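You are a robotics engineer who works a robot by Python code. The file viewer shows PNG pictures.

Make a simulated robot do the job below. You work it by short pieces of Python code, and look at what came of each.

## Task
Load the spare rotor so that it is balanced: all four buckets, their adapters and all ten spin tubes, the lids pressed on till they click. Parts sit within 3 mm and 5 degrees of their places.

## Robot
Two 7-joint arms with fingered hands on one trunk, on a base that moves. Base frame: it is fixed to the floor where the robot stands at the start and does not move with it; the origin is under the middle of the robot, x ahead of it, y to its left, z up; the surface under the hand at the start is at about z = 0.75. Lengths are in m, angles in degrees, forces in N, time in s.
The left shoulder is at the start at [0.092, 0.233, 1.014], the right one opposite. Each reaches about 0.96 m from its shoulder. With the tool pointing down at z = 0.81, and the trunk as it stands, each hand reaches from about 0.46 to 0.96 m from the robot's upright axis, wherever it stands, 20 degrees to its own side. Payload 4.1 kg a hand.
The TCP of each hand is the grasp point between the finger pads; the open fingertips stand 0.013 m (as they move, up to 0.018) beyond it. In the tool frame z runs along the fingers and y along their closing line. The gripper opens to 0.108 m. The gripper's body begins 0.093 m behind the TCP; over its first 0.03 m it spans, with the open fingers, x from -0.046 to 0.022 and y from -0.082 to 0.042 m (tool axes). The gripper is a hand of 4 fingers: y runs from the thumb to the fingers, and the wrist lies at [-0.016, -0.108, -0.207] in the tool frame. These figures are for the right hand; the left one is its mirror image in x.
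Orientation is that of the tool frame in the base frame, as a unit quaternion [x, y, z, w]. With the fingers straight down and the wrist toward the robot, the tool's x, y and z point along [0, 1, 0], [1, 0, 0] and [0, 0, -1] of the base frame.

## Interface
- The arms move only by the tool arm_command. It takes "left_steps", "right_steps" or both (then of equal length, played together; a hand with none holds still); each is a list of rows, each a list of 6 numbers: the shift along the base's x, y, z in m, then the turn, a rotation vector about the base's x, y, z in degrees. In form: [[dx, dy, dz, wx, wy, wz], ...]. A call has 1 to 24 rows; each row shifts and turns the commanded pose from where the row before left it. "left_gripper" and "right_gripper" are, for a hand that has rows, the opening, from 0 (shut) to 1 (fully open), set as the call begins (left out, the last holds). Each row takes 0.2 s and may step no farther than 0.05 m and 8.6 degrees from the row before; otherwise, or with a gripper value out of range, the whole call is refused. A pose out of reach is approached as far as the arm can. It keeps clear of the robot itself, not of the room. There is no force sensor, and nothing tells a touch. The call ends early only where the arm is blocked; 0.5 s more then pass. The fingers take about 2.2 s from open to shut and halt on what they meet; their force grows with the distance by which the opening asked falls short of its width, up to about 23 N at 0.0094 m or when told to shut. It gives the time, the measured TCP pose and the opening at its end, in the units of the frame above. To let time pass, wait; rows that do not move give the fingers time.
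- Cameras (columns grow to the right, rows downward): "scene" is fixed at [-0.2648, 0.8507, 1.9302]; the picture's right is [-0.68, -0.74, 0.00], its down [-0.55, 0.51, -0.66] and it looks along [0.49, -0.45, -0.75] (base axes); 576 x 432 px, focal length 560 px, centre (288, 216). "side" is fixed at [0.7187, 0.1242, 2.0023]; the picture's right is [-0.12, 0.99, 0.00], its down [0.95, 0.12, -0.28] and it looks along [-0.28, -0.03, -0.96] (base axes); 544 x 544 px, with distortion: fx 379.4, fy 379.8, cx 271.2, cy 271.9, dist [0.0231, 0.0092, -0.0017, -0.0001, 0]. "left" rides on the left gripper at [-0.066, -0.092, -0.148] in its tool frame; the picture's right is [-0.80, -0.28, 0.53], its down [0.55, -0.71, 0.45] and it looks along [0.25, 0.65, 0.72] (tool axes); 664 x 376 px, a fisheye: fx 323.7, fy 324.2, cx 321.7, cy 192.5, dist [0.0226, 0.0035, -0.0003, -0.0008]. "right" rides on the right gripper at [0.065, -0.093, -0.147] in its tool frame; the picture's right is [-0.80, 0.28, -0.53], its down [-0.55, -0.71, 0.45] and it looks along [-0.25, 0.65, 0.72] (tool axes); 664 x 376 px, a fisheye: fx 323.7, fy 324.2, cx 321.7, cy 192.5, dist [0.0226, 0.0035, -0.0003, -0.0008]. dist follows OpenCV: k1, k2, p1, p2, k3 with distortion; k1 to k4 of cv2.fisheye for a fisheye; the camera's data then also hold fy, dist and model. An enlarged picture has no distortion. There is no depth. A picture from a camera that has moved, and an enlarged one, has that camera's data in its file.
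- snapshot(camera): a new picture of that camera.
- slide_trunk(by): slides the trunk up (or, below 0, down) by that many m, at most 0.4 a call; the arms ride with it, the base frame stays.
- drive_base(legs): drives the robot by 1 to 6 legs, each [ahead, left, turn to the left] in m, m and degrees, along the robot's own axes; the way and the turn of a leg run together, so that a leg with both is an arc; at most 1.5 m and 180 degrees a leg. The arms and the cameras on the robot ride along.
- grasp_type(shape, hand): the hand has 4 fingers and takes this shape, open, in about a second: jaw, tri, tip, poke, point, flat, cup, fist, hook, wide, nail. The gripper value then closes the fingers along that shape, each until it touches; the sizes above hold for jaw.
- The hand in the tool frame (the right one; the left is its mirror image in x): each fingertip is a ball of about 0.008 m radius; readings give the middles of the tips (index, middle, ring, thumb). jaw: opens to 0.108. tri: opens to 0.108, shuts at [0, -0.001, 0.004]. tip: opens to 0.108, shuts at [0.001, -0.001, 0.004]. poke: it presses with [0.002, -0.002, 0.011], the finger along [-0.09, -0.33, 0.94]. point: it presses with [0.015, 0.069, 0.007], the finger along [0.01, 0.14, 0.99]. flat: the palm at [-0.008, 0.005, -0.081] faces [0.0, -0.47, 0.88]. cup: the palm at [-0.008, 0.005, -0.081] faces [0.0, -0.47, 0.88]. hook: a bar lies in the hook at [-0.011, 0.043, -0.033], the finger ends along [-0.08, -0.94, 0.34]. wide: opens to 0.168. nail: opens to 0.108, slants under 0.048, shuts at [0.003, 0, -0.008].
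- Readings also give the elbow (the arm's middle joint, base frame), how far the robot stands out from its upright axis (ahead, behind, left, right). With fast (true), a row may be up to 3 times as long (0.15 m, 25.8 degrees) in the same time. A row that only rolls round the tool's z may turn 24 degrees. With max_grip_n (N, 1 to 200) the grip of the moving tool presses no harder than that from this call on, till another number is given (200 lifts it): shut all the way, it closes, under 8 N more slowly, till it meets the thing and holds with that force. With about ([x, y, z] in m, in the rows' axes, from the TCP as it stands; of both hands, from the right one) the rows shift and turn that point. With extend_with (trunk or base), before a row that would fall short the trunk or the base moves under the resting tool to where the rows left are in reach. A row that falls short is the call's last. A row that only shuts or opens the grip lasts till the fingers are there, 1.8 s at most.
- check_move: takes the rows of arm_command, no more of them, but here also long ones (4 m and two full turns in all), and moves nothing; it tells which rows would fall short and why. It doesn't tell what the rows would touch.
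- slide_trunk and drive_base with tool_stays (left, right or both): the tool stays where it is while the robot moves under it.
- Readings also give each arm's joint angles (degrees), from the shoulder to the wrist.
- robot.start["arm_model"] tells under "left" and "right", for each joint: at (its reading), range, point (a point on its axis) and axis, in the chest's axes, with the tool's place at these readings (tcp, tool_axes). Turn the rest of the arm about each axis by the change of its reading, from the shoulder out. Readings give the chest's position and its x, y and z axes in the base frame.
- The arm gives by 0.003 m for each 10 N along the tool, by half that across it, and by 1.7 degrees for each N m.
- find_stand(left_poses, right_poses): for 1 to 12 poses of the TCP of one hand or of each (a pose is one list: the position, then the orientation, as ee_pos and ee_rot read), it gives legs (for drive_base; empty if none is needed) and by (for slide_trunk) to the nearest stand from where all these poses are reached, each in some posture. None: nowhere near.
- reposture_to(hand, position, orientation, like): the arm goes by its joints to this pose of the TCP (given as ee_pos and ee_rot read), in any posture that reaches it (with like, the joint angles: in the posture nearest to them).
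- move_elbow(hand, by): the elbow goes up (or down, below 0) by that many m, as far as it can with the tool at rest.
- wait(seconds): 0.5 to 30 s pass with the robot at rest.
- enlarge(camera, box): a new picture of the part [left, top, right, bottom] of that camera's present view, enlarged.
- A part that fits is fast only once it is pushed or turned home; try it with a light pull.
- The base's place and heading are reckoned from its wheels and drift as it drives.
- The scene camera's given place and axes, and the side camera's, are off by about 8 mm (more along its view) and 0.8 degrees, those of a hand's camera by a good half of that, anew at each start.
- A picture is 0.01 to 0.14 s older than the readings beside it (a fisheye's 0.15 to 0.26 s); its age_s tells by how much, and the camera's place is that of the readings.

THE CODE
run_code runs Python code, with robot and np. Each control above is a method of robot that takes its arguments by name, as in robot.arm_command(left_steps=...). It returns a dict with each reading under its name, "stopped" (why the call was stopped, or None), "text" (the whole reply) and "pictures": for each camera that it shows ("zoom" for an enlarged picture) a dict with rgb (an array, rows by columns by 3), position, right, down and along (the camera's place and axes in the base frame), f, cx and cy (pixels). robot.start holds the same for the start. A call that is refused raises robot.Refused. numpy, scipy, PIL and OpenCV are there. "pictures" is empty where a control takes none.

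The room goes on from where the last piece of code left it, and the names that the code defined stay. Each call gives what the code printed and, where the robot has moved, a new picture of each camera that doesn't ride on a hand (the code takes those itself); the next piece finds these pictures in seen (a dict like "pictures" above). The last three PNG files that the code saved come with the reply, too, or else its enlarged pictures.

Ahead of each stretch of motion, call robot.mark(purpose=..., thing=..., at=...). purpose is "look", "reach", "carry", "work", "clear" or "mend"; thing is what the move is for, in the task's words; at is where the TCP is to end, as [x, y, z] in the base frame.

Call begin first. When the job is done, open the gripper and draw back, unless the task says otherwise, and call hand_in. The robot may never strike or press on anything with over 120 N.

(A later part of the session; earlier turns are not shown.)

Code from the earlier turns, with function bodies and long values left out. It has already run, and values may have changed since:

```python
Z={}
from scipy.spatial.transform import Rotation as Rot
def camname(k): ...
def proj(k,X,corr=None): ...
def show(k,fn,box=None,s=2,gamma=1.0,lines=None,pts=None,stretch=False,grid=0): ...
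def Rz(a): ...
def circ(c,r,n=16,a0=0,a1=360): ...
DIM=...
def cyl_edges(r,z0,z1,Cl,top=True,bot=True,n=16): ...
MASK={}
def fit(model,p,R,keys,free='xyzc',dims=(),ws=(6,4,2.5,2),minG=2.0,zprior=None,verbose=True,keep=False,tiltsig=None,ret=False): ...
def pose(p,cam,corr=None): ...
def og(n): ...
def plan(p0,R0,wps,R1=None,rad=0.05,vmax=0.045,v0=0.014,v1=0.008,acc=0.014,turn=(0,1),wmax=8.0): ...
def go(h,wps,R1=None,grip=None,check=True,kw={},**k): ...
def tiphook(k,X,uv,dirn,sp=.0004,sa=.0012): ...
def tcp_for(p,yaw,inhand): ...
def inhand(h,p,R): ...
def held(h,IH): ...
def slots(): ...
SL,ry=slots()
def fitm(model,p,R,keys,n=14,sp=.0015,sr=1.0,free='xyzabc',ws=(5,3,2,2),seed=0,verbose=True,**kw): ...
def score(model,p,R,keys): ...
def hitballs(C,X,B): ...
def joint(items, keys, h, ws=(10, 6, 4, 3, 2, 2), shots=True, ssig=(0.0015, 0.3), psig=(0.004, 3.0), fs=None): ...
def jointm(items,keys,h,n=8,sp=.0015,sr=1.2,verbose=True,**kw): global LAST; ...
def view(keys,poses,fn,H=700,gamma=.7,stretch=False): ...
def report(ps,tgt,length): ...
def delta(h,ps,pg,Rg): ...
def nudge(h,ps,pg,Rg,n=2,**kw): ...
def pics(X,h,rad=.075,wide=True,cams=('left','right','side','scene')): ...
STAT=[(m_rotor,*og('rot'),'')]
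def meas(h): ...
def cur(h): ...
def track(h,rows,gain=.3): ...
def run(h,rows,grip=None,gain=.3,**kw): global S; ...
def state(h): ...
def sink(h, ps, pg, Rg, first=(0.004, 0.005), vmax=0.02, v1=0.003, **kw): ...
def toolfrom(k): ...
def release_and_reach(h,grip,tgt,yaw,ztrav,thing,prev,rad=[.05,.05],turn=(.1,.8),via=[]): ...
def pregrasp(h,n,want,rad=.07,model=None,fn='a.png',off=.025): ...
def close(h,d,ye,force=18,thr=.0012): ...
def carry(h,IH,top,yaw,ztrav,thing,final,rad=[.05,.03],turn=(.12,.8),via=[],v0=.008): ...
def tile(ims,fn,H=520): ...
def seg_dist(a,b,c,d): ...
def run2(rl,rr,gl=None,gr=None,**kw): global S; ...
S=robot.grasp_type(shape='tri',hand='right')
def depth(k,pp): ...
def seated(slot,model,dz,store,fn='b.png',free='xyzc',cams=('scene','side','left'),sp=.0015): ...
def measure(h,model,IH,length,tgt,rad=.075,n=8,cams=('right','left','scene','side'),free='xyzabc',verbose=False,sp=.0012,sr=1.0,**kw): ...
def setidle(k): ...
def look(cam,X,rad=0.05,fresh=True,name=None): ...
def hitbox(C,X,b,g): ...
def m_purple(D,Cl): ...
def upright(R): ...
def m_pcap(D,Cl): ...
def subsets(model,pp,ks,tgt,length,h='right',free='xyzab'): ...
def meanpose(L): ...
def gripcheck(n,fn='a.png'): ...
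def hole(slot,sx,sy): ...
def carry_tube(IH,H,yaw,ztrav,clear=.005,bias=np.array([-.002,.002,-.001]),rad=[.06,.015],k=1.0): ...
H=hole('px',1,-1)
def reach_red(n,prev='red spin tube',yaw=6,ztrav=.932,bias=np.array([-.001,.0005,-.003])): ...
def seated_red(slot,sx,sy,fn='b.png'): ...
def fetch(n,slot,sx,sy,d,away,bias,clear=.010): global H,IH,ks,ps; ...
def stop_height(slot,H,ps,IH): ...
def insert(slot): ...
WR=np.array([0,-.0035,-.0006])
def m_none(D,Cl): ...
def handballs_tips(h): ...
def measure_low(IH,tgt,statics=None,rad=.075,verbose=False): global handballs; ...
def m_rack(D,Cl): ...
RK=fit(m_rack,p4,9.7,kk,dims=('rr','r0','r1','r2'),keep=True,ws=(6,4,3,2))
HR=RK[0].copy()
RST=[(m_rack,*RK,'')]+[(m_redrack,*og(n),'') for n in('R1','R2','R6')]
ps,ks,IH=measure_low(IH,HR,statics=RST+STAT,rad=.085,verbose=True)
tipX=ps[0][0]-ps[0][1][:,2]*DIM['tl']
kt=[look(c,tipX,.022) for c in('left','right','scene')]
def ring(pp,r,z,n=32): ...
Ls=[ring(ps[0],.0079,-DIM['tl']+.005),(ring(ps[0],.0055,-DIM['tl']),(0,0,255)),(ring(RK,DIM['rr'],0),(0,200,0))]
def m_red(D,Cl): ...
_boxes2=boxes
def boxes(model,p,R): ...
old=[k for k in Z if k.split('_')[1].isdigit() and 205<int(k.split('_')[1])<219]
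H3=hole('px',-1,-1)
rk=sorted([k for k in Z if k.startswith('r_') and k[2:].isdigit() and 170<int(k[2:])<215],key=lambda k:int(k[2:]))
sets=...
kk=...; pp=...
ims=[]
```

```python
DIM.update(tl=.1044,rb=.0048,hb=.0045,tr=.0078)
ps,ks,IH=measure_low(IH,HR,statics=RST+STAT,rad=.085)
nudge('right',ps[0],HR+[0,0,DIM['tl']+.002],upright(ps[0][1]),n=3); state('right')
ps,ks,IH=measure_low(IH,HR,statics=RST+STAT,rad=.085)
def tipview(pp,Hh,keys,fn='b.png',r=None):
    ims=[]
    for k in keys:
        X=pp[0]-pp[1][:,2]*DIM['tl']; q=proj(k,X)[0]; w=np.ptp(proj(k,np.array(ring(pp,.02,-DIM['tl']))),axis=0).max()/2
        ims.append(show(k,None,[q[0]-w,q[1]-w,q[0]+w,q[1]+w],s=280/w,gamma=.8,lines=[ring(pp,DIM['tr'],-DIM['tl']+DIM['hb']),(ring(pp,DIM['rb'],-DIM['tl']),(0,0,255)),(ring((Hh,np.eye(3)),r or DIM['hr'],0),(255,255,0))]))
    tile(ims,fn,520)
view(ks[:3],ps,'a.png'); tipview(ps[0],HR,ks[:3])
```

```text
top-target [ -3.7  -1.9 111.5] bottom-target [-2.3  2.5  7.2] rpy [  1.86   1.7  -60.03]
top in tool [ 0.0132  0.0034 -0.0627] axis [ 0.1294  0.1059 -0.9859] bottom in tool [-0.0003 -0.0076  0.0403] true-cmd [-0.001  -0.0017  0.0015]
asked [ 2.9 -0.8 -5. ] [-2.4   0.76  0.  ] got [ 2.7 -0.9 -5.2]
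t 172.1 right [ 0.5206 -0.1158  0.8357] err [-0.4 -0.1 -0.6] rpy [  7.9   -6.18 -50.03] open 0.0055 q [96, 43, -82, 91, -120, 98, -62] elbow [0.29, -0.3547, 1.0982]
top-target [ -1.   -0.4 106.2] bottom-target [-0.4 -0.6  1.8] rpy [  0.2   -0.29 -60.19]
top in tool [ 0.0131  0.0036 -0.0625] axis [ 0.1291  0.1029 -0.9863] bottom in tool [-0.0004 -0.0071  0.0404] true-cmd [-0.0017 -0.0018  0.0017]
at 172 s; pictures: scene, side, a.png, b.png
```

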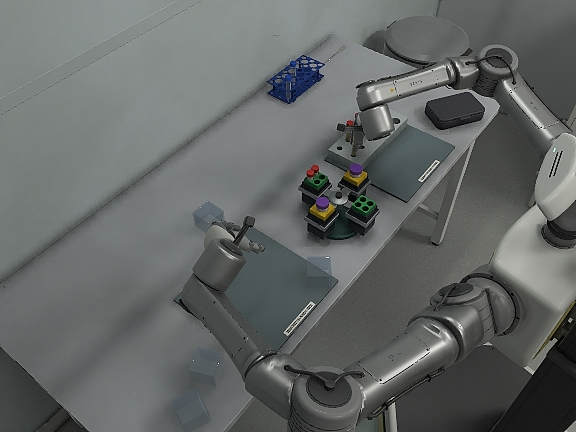

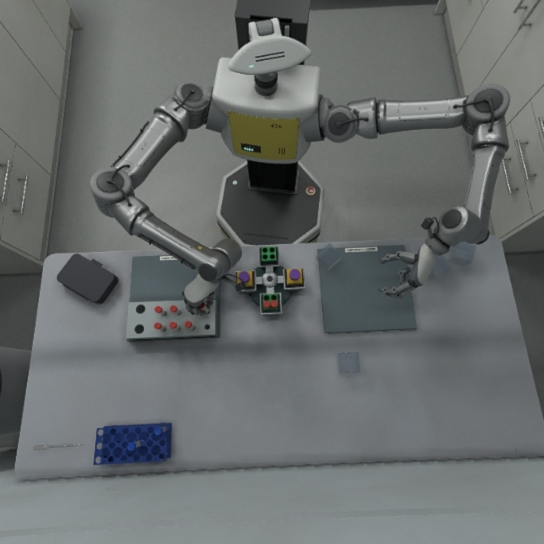

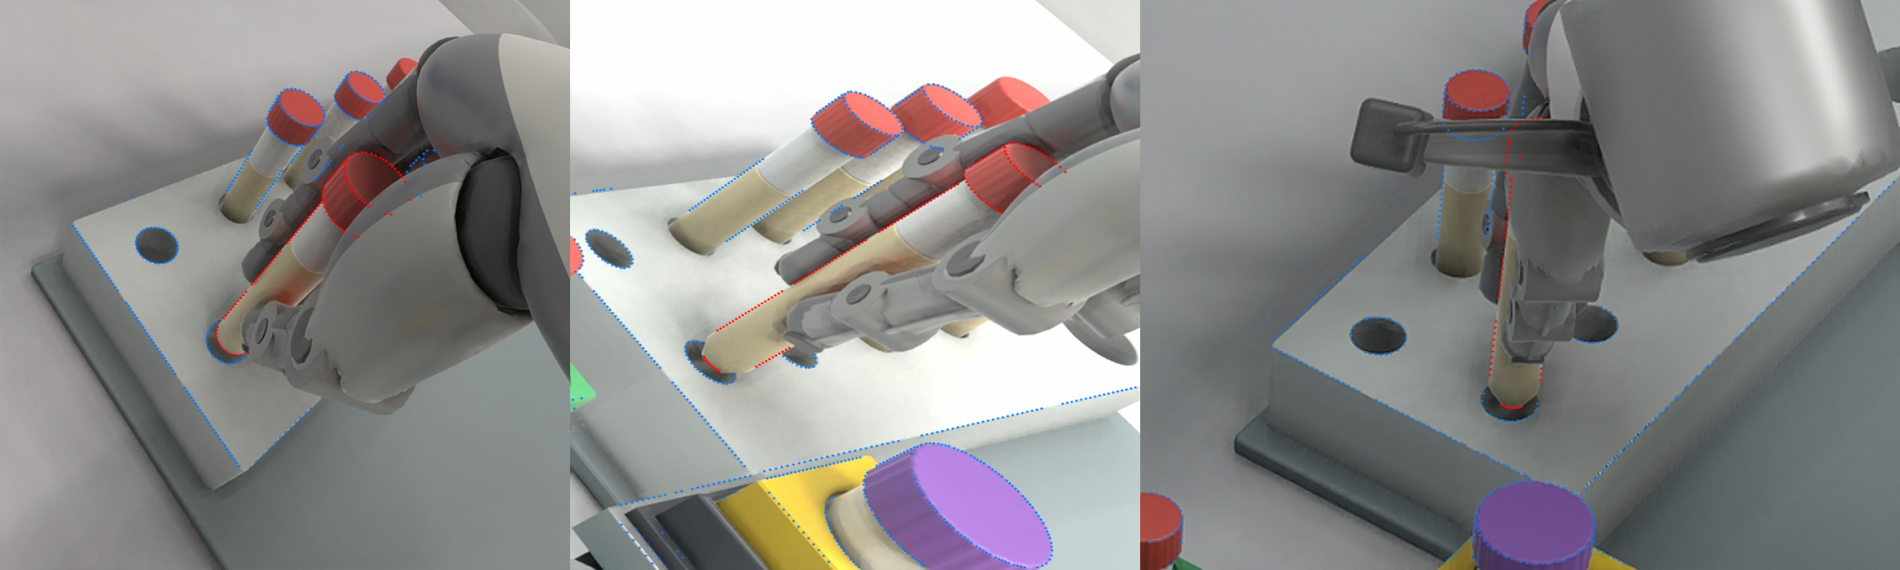

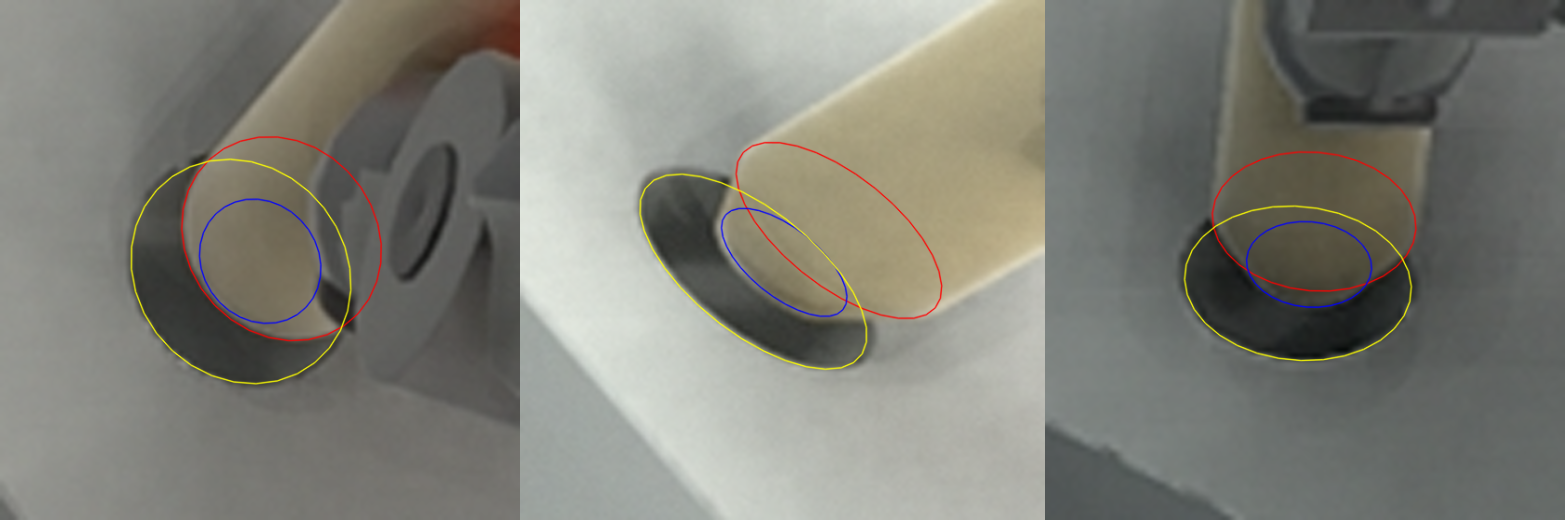

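```python
run('right',[[.0005,.0006,-.001,0,0,0],[0,0,-.002,0,0,0],[0,0,-.003,0,0,0],[0,0,-.004,0,0,0]]); state('right')
ps,ks,IH2=measure_low(IH,HR,statics=RST+STAT,rad=.085)
tipview(ps[0],HR,ks[:3],'a.png')
```

```text
t 173.4 right [ 0.5211 -0.1149  0.8272] err [-0.3  0.2  1.1] rpy [  7.78  -6.14 -49.91] open 0.0071 q [95, 43, -82, 91, -120, 98, -61] elbow [0.2871, -0.3506, 1.0929]
top-target [-0.6  0.6 97. ] bottom-target [ 1.   0.1 -7.4] rpy [  0.62  -0.66 -60.2 ]
top in tool [ 0.0131  0.0029 -0.0632] axis [ 0.1259  0.0967 -0.9873] bottom in tool [-0.0001 -0.0072  0.0399] true-cmd [-0.001  -0.002   0.0017]
at 173 s; pictures: scene, side, a.png
```

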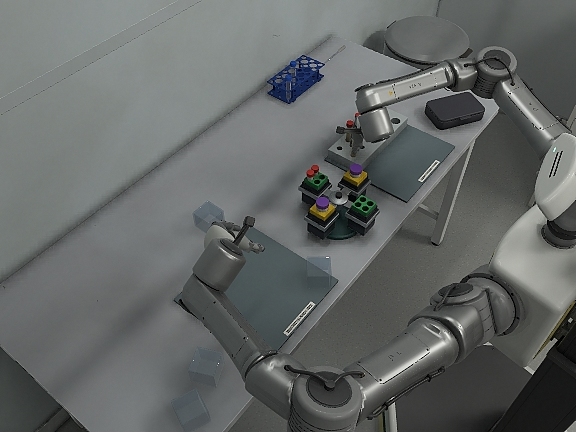

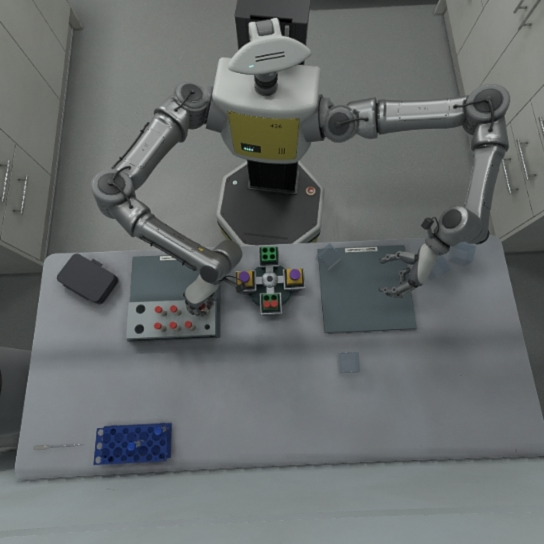

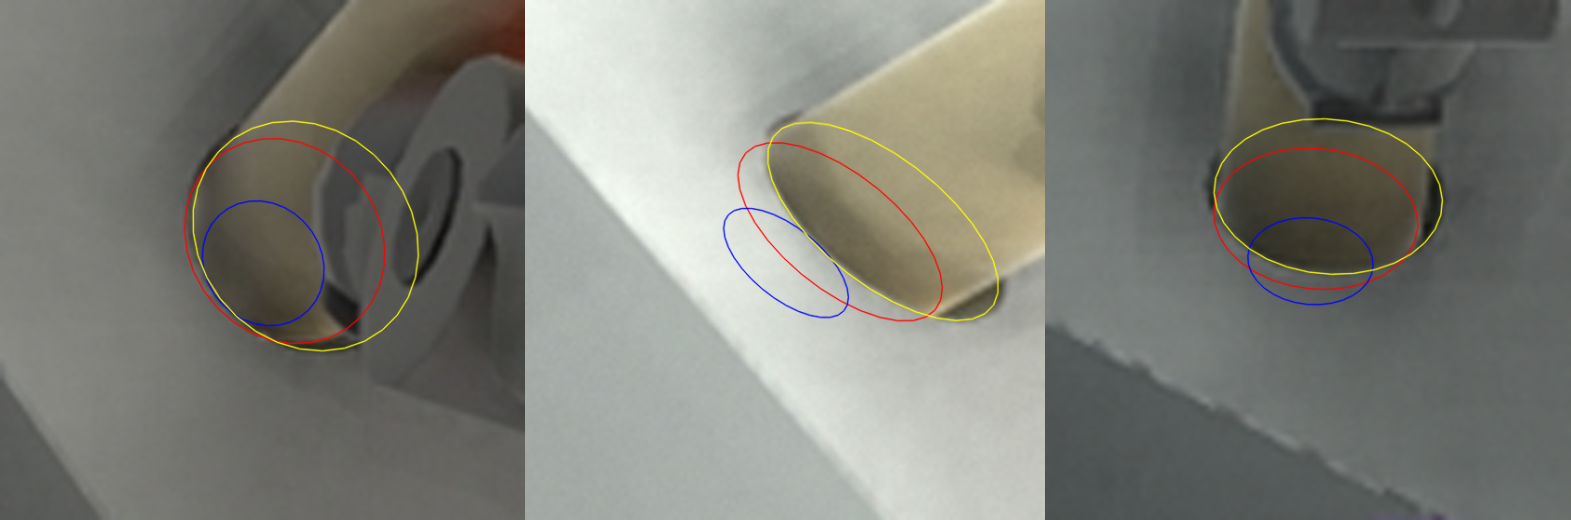

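```python
run('right',[[0,0,-.005,0,0,0],[0,0,-.006,0,0,0],[0,0,-.004,0,0,0],[0,0,-.002,0,0,0]])
run('right',[[0]*6],.36); state('right')
kk=pics(HR+[0,0,.04],'right',.06,wide=False,cams=('right','left','scene'))
tile([show(k,None,s=1,gamma=.7) for k in kk],'b.png')
```

```text
t 176.4 right [ 0.5216 -0.1148  0.8088] err [ 0.3  0.1 -0.3] rpy [  7.78  -6.14 -49.91] open 0.0392 q [94, 42, -83, 91, -121, 97, -60] elbow [0.2903, -0.3517, 1.0817]
at 176 s; pictures: scene, side, b.png
```

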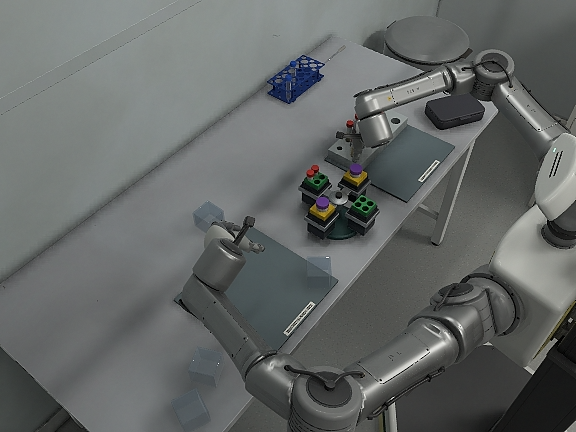

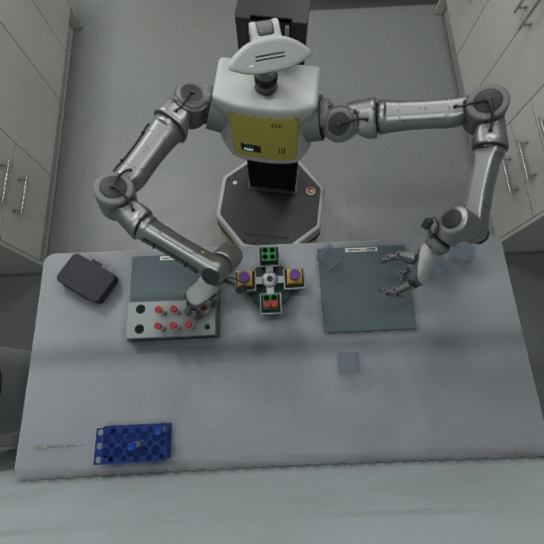

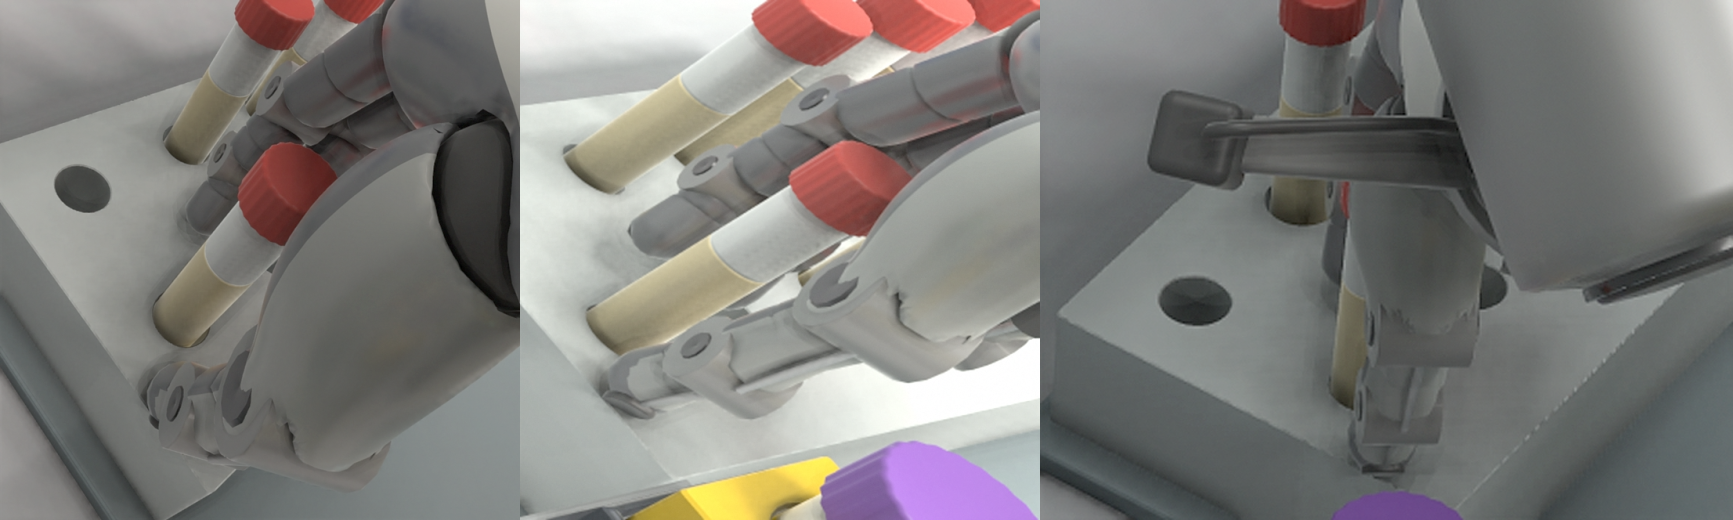

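```python
p,R=og('R4'); tgt=tcp_for(p,-50,WR)+[.001,.002,-.0017]
robot.mark(purpose='mend',thing='red spin tube',at=[*map(float,tgt)])
go('right',[tgt],-50,turn=(.25,1),v0=.006,v1=.004,vmax=.014,acc=.005)
d,ye,IH=pregrasp('right','R4',WR,rad=.05,off=.025)
```

```text
t 177.9 right [ 0.5255 -0.1135  0.8629] err [ 0.6 -1.3  0.2] rpy [ -0.04  -0.11 -50.23] open 0.0383 q [98, 41, -80, 81, -111, 101, -74] elbow [0.2892, -0.3371, 1.1074]
seen-model [3.  4.  1.8] in tool [ 2.2 -5.1 -3. ] yaw err -43.1
at 178 s; pictures: scene, side, a.png
```

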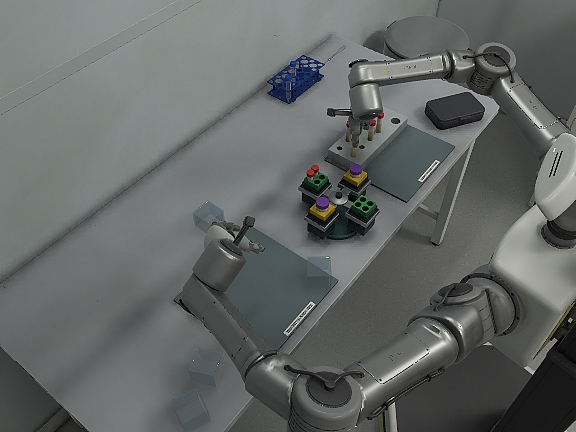

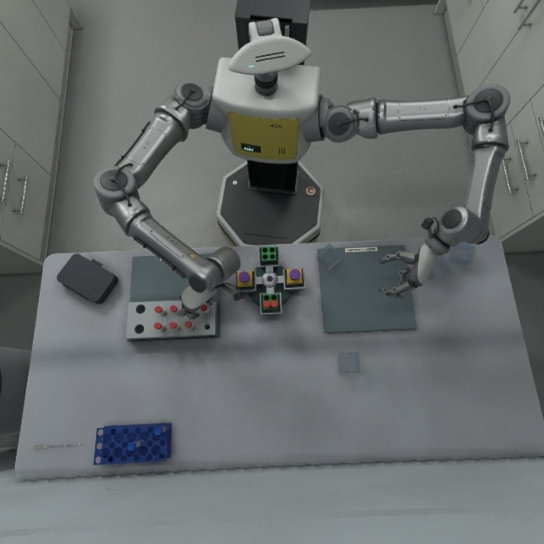

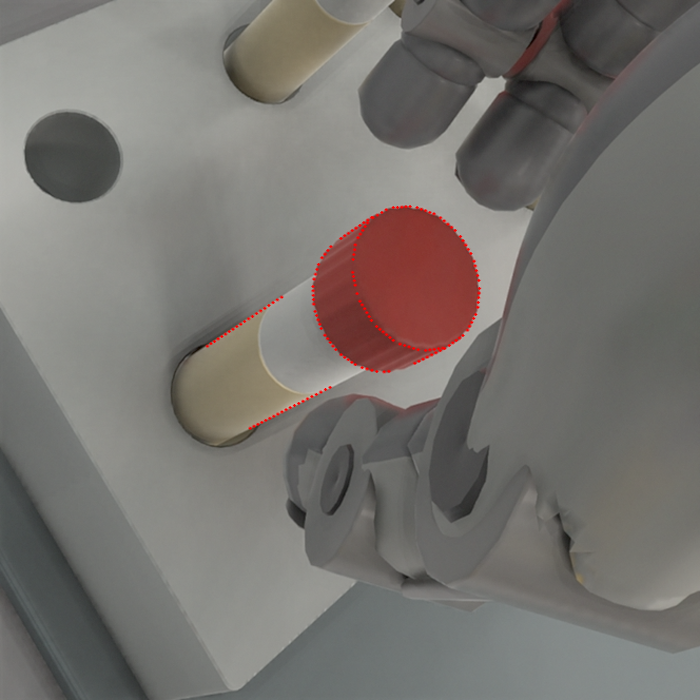

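```python
def fetch(n,slot,sx,sy,d,away,bias,clear=.009,k=.8):
    global H,ps,ks,IH
    close('right',d*k,0,force=8,thr=.002)
    IH=gripcheck(n,None); f=np.array(S['right_fingertips']); print(f[[0,1,3]].tolist())
    if not(.008<S['right_opening']<.022) or abs(IH[0][0])>.004 or IH[0][2]>.002: raise RuntimeError('grip looks odd')
    IH=(np.array([IH[0][0]*.7,-.0038,(IH[0][2]-.001)/2]),IH[1])
    H=hole(slot,sx,sy)
    carry_tube(IH,H,ry,1.016,clear=clear,bias=np.array(bias)+Rz(ry)@np.r_[away,0],rad=[.06,.012])
    ps,ks,IH=measure('right',m_red,IH,DIM['tl'],H,free='xyzab',n=10,sr=1.3,rad=.07)
def tiperr(): return ps[0][0]-ps[0][1][:,2]*DIM['tl']-H
def settle():
    global ps,ks,IH
    nudge('right',ps[0],H+[0,0,DIM['tl']+.002],upright(ps[0][1]),n=2); state('right')
    ps,ks,IH=measure('right',m_red,IH,DIM['tl'],H,free='xyzab',n=10,sr=1.0,sp=.001,rad=.07)
    view(ks[:3],ps,'a.png'); tipview(ps[0],H,ks[:3])
fetch('R4','px',-1,-1,d,[-.001,0],[-.002,.0005,-.001],k=.5)
settle()
```

```text
t 179.4 right [ 0.5256 -0.1134  0.863 ] err [ 0.5 -0.8  0.2] rpy [ -0.04  -0.11 -50.23] open 0.0098 q [98, 41, -80, 81, -111, 101, -74] elbow [0.2892, -0.3371, 1.1074]
in hand [ 1.8 -5.6 -0.8] [ 0.6 -0.4 -0. ]
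[[0.0099, 0.0098, 0.005], [-0.0098, 0.0115, 0.0053], [-0.0017, -0.0197, 0.0048]]
t 182.7 right [0.4706 0.0764 0.9772] err [-0.7  2.4 -1. ] rpy [-0.75 -0.18  9.66] open 0.0085 q [107, 35, -72, 83, -103, 81, -118] elbow [0.2843, -0.2788, 1.1589]
top-target [ -2.3   0.2 112.8] bottom-target [-3.2 -4.2  8.5] rpy [-0.77  2.36 59.69]
  in hand [ 2.3 -5.  -0.7] true-cmd [ 2.3 -1.6  0.9]
asked [ 2.3 -0.2 -6.4] [ 2.43 -0.53  0.  ] got [ 2.3 -0.4 -6. ]
t 183.5 right [0.4736 0.0739 0.9727] err [ 0.3 -0.7  1.2] rpy [ 1.33 -1.58  9.64] open 0.0085 q [106, 36, -71, 84, -104, 79, -116] elbow [0.2869, -0.2936, 1.1539]
top-target [ -0.7  -0.6 107.1] bottom-target [-0.3 -0.7  2.7] rpy [-0.23 -0.08 59.66]
  in hand [ 2.1 -4.8 -0.3] true-cmd [ 1.2 -1.9  1.7]
at 183 s; pictures: scene, side, a.png, b.png
```

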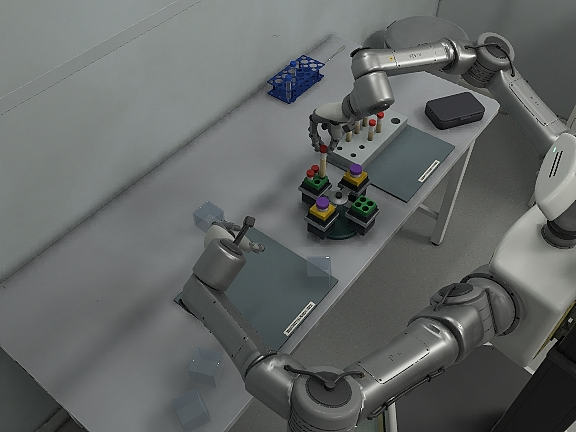

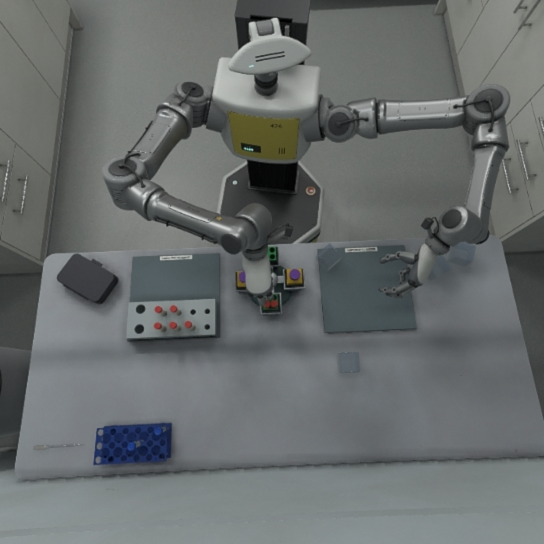

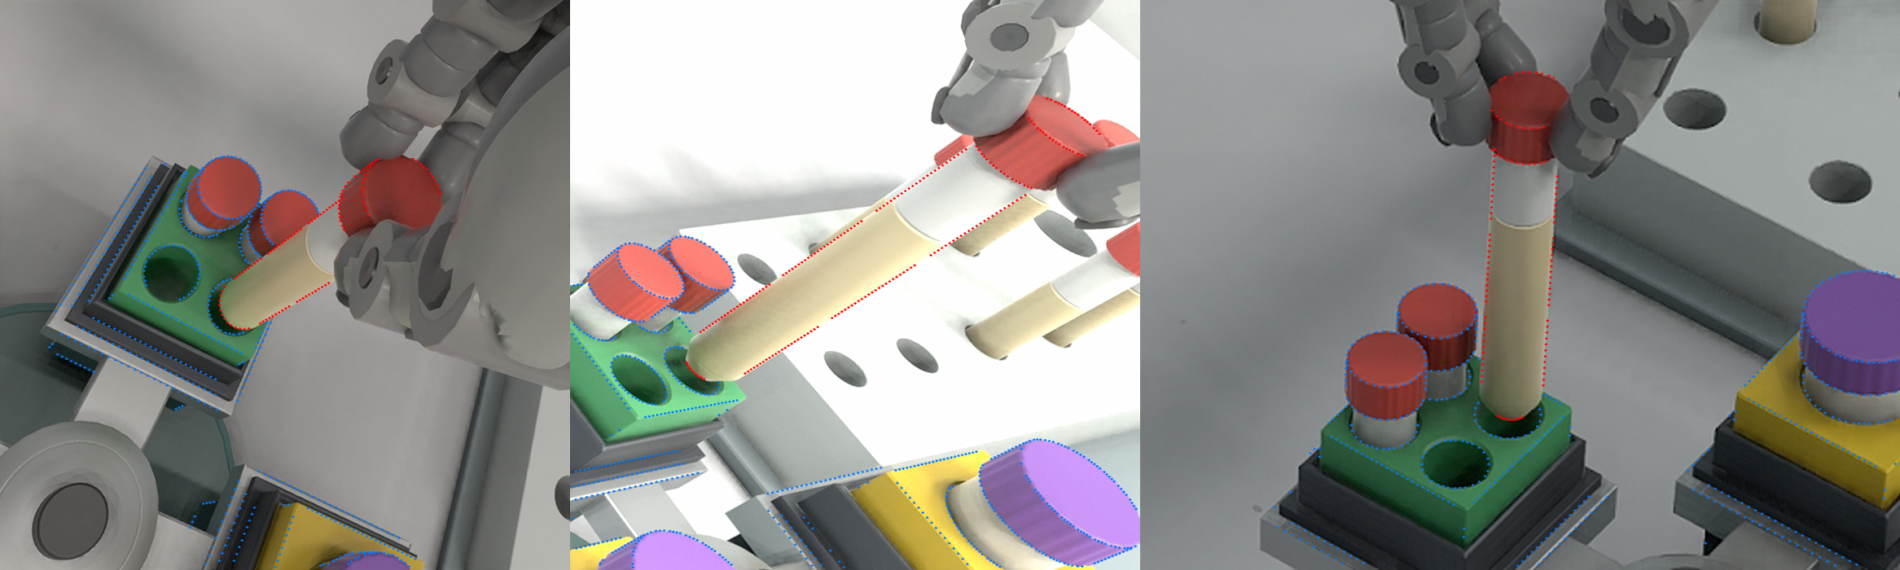

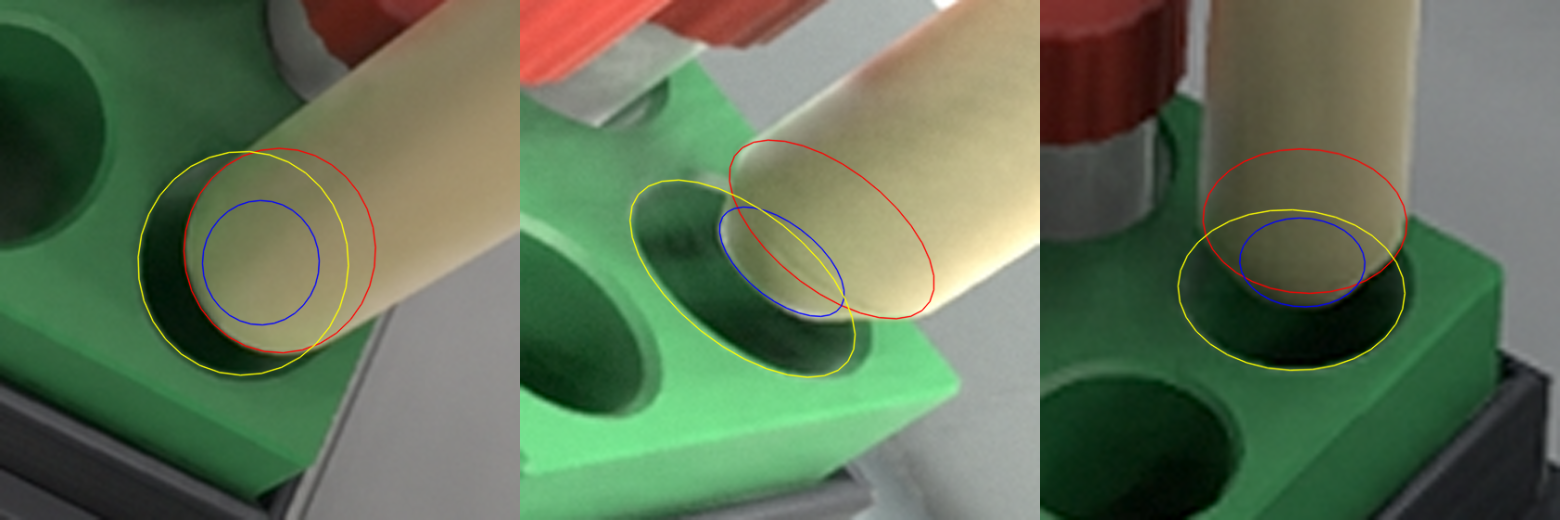

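```python
def enter(slot):
    global ps,ks,IH
    e=tiperr()
    if np.hypot(e[0],e[1])>.0016: raise RuntimeError('tip off %s'%e)
    z=e[2]+.007; IH0=IH
    run('right',[[float(-.7*e[0]),float(-.7*e[1]),-z*.1,0,0,0]]+[[0,0,-z*f,0,0,0] for f in(.2,.3,.4)])
    ps,ks,IH=measure('right',m_red,IH,DIM['tl'],H,free='xyzab',n=6,sr=.8,sp=.001,rad=.07)
    e=tiperr(); tipview(ps[0],H,ks[:3])
    if e[2]>-.0045 or np.hypot(e[0],e[1])>.002 or abs(IH[0][2]-IH0[0][2])>.002: raise RuntimeError('not entered')
    hgt=stop_height(slot,H,ps,IH); print('stop at',hgt)
    v=H+[0,0,hgt]-ps[0][0]; v[:2]*=.7
    run('right',plan(np.zeros(3),np.eye(3),[v],v0=.006,v1=.003,vmax=.018,acc=.007)); state('right')
    kk=pics(H+[0,0,.025],'right',.045,wide=False,cams=('right','left','scene'))
    tile([show(k,None,s=1,gamma=.7) for k in kk],'a.png')
enter('px')
```

```text
top-target [-0.7 -0.2 98.4] bottom-target [ 0.2  0.5 -6. ] rpy [-0.22 -0.6  59.64]
  in hand [ 1.9 -5.3 -0.8] true-cmd [ 1.5 -2.   2.4]
stop at 0.03680000000000001
t 186.1 right [0.4747 0.0742 0.9015] err [ 0.6 -1.   1.1] rpy [ 1.33 -1.58  9.64] open 0.0086 q [101, 35, -74, 88, -110, 76, -111] elbow [0.2955, -0.2918, 1.121]
at 186 s; pictures: scene, side, b.png, a.png
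```

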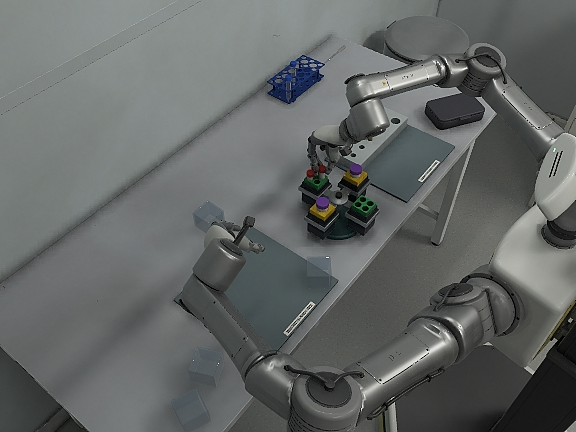

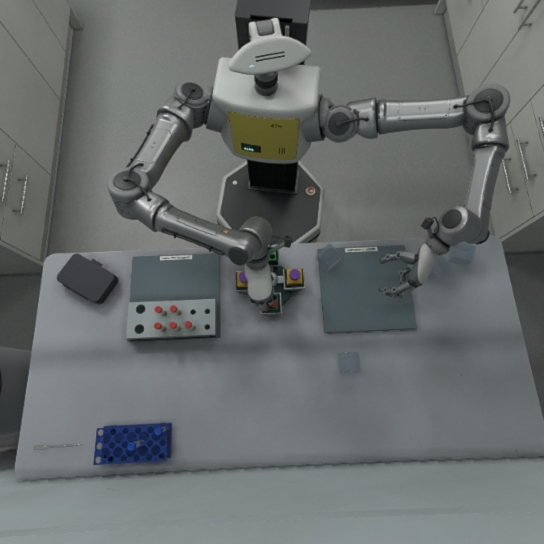

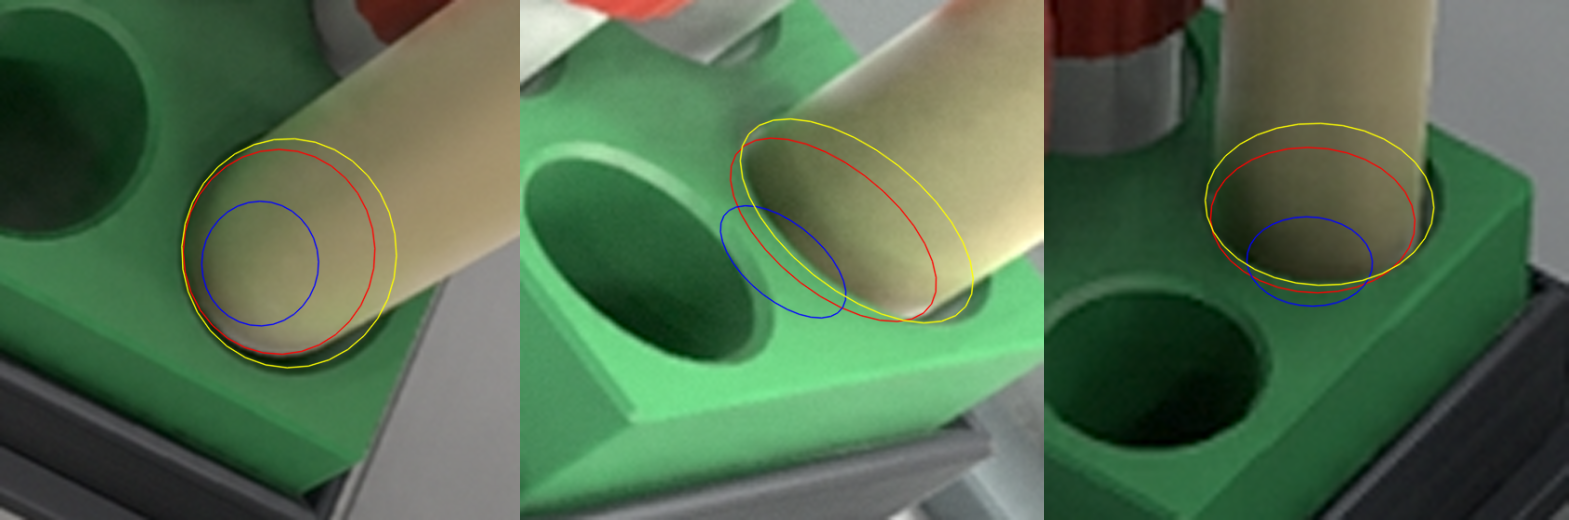

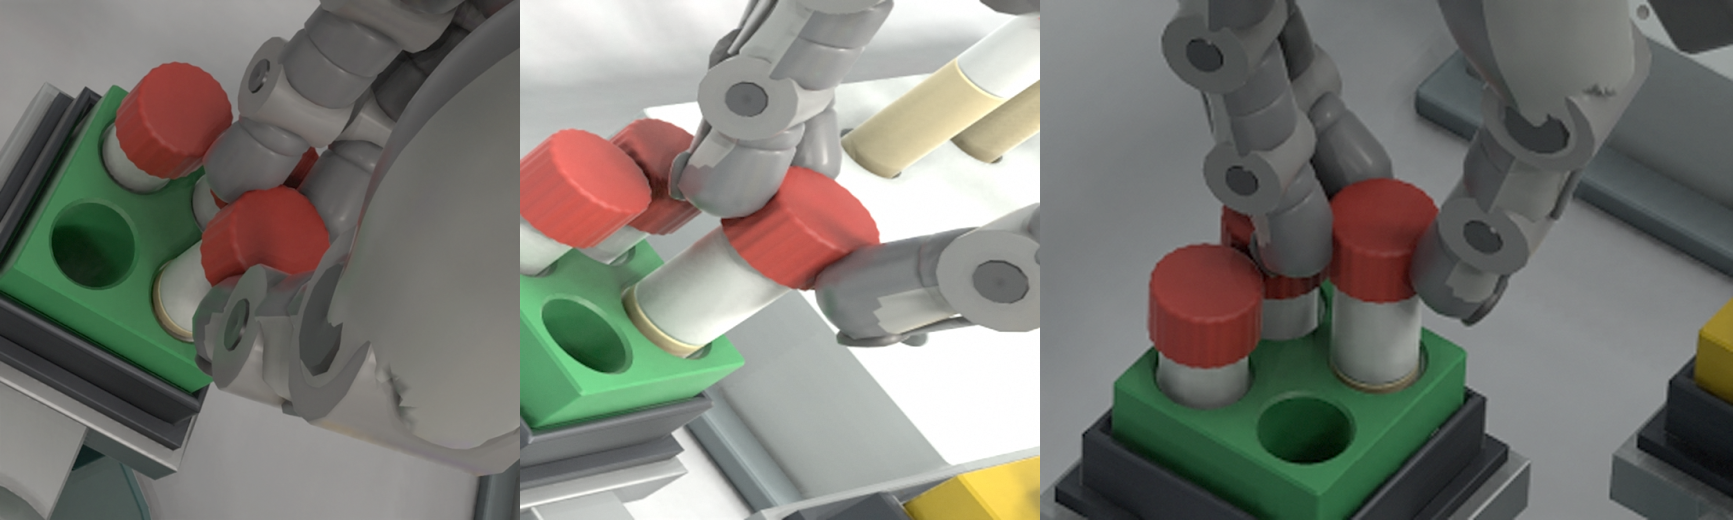

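```python
WR=np.array([-.0005,-.003,-.0008])
d,ye,IH=reach_red('R1',bias=np.array([-.001,.0015,-.0025]))
seated_red('px',-1,-1)
```

```text
t 190.1 right [ 0.5814 -0.1446  0.8631] err [1.  1.4 1.3] rpy [0.42 0.22 6.  ] open 0.0364 q [89, 54, -74, 80, -106, 64, -136] elbow [0.2544, -0.4317, 1.0779]
seen-model [ 0.8 -0.  -4. ] in tool [-2.  -4.2  1.1] yaw err -6.4
adapter moved [0.1 0.  0. ] 0.12
cap over hole [ 0.2 -0.6 23.2]
at 190 s; pictures: scene, side, a.png, b.png
```

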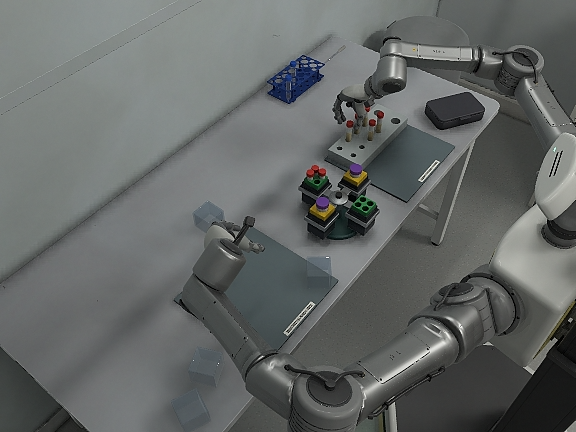

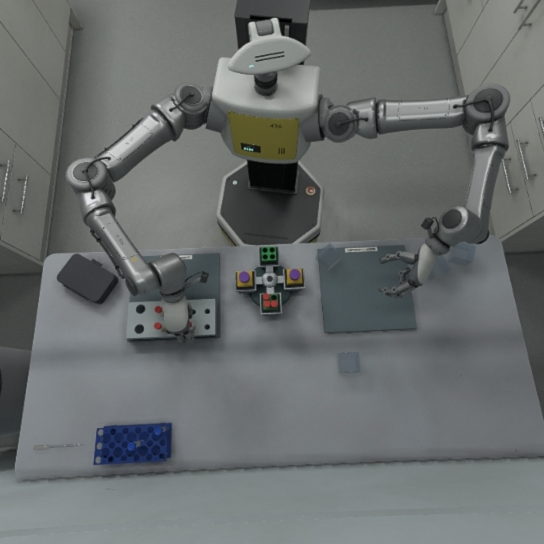

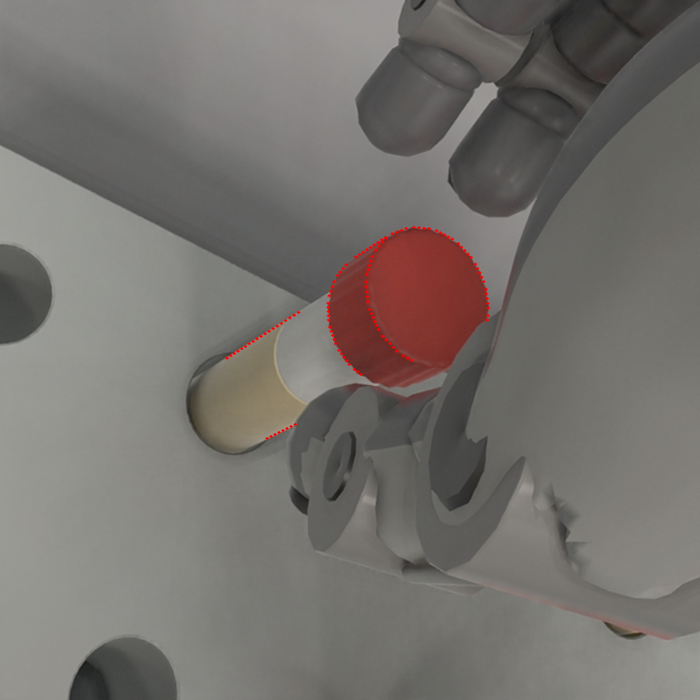

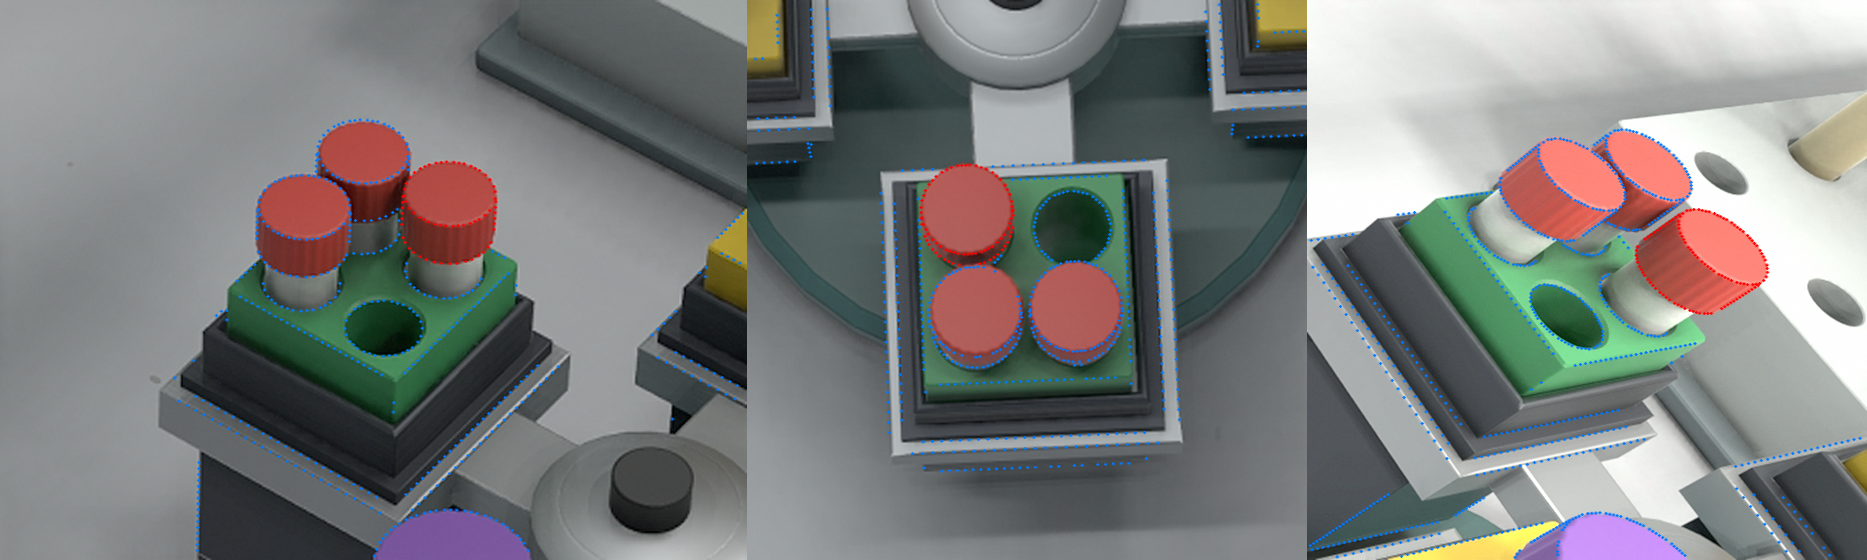

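```python
fetch('R1','px',-1,1,d,[-.0012,.0012],[-.0015,.0012,-.001],clear=.011)
settle()
```

```text
t 191.4 right [ 0.5791 -0.1463  0.8606] err [-0.5  0.4 -0. ] rpy [0.42 0.22 6.  ] open 0.0163 q [89, 54, -74, 81, -106, 64, -136] elbow [0.2564, -0.4293, 1.0781]
in hand [-1.4 -4.4 -3.5] [1.1 0.6 0. ]
[[0.0092, 0.0118, 0.0043], [-0.0097, 0.0151, 0.0036], [-0.0006, -0.0186, 0.0032]]
t 194.5 right [0.466  0.0995 0.9766] err [-1.4 -0.6 -2.3] rpy [-0.73 -0.02  9.82] open 0.0099 q [109, 32, -74, 80, -102, 80, -116] elbow [0.2847, -0.2589, 1.1694]
top-target [ -2.2  -3.  113.9] bottom-target [-0.6 -2.8  9.5] rpy [ 0.04 -0.89  3.68]
  in hand [-3.6 -4.4 -2.8] true-cmd [ 1.2 -2.3 -0.5]
asked [ 2.2  3.  -7.6] [-0.1   0.89  0.  ] got [ 2.1  2.8 -7.8]
t 195.4 right [0.4688 0.1024 0.9698] err [-0.4 -0.6 -0.8] rpy [-0.82  0.8   9.97] open 0.0099 q [109, 32, -74, 79, -102, 80, -117] elbow [0.286, -0.2558, 1.1671]
top-target [  1.    0.1 106.3] bottom-target [-0.8  5.   2. ] rpy [2.75 0.8  3.73]
  in hand [-3.8 -3.9 -2.3] true-cmd [ 1.7 -2.   0.2]
at 195 s; pictures: scene, side, a.png, b.png
```

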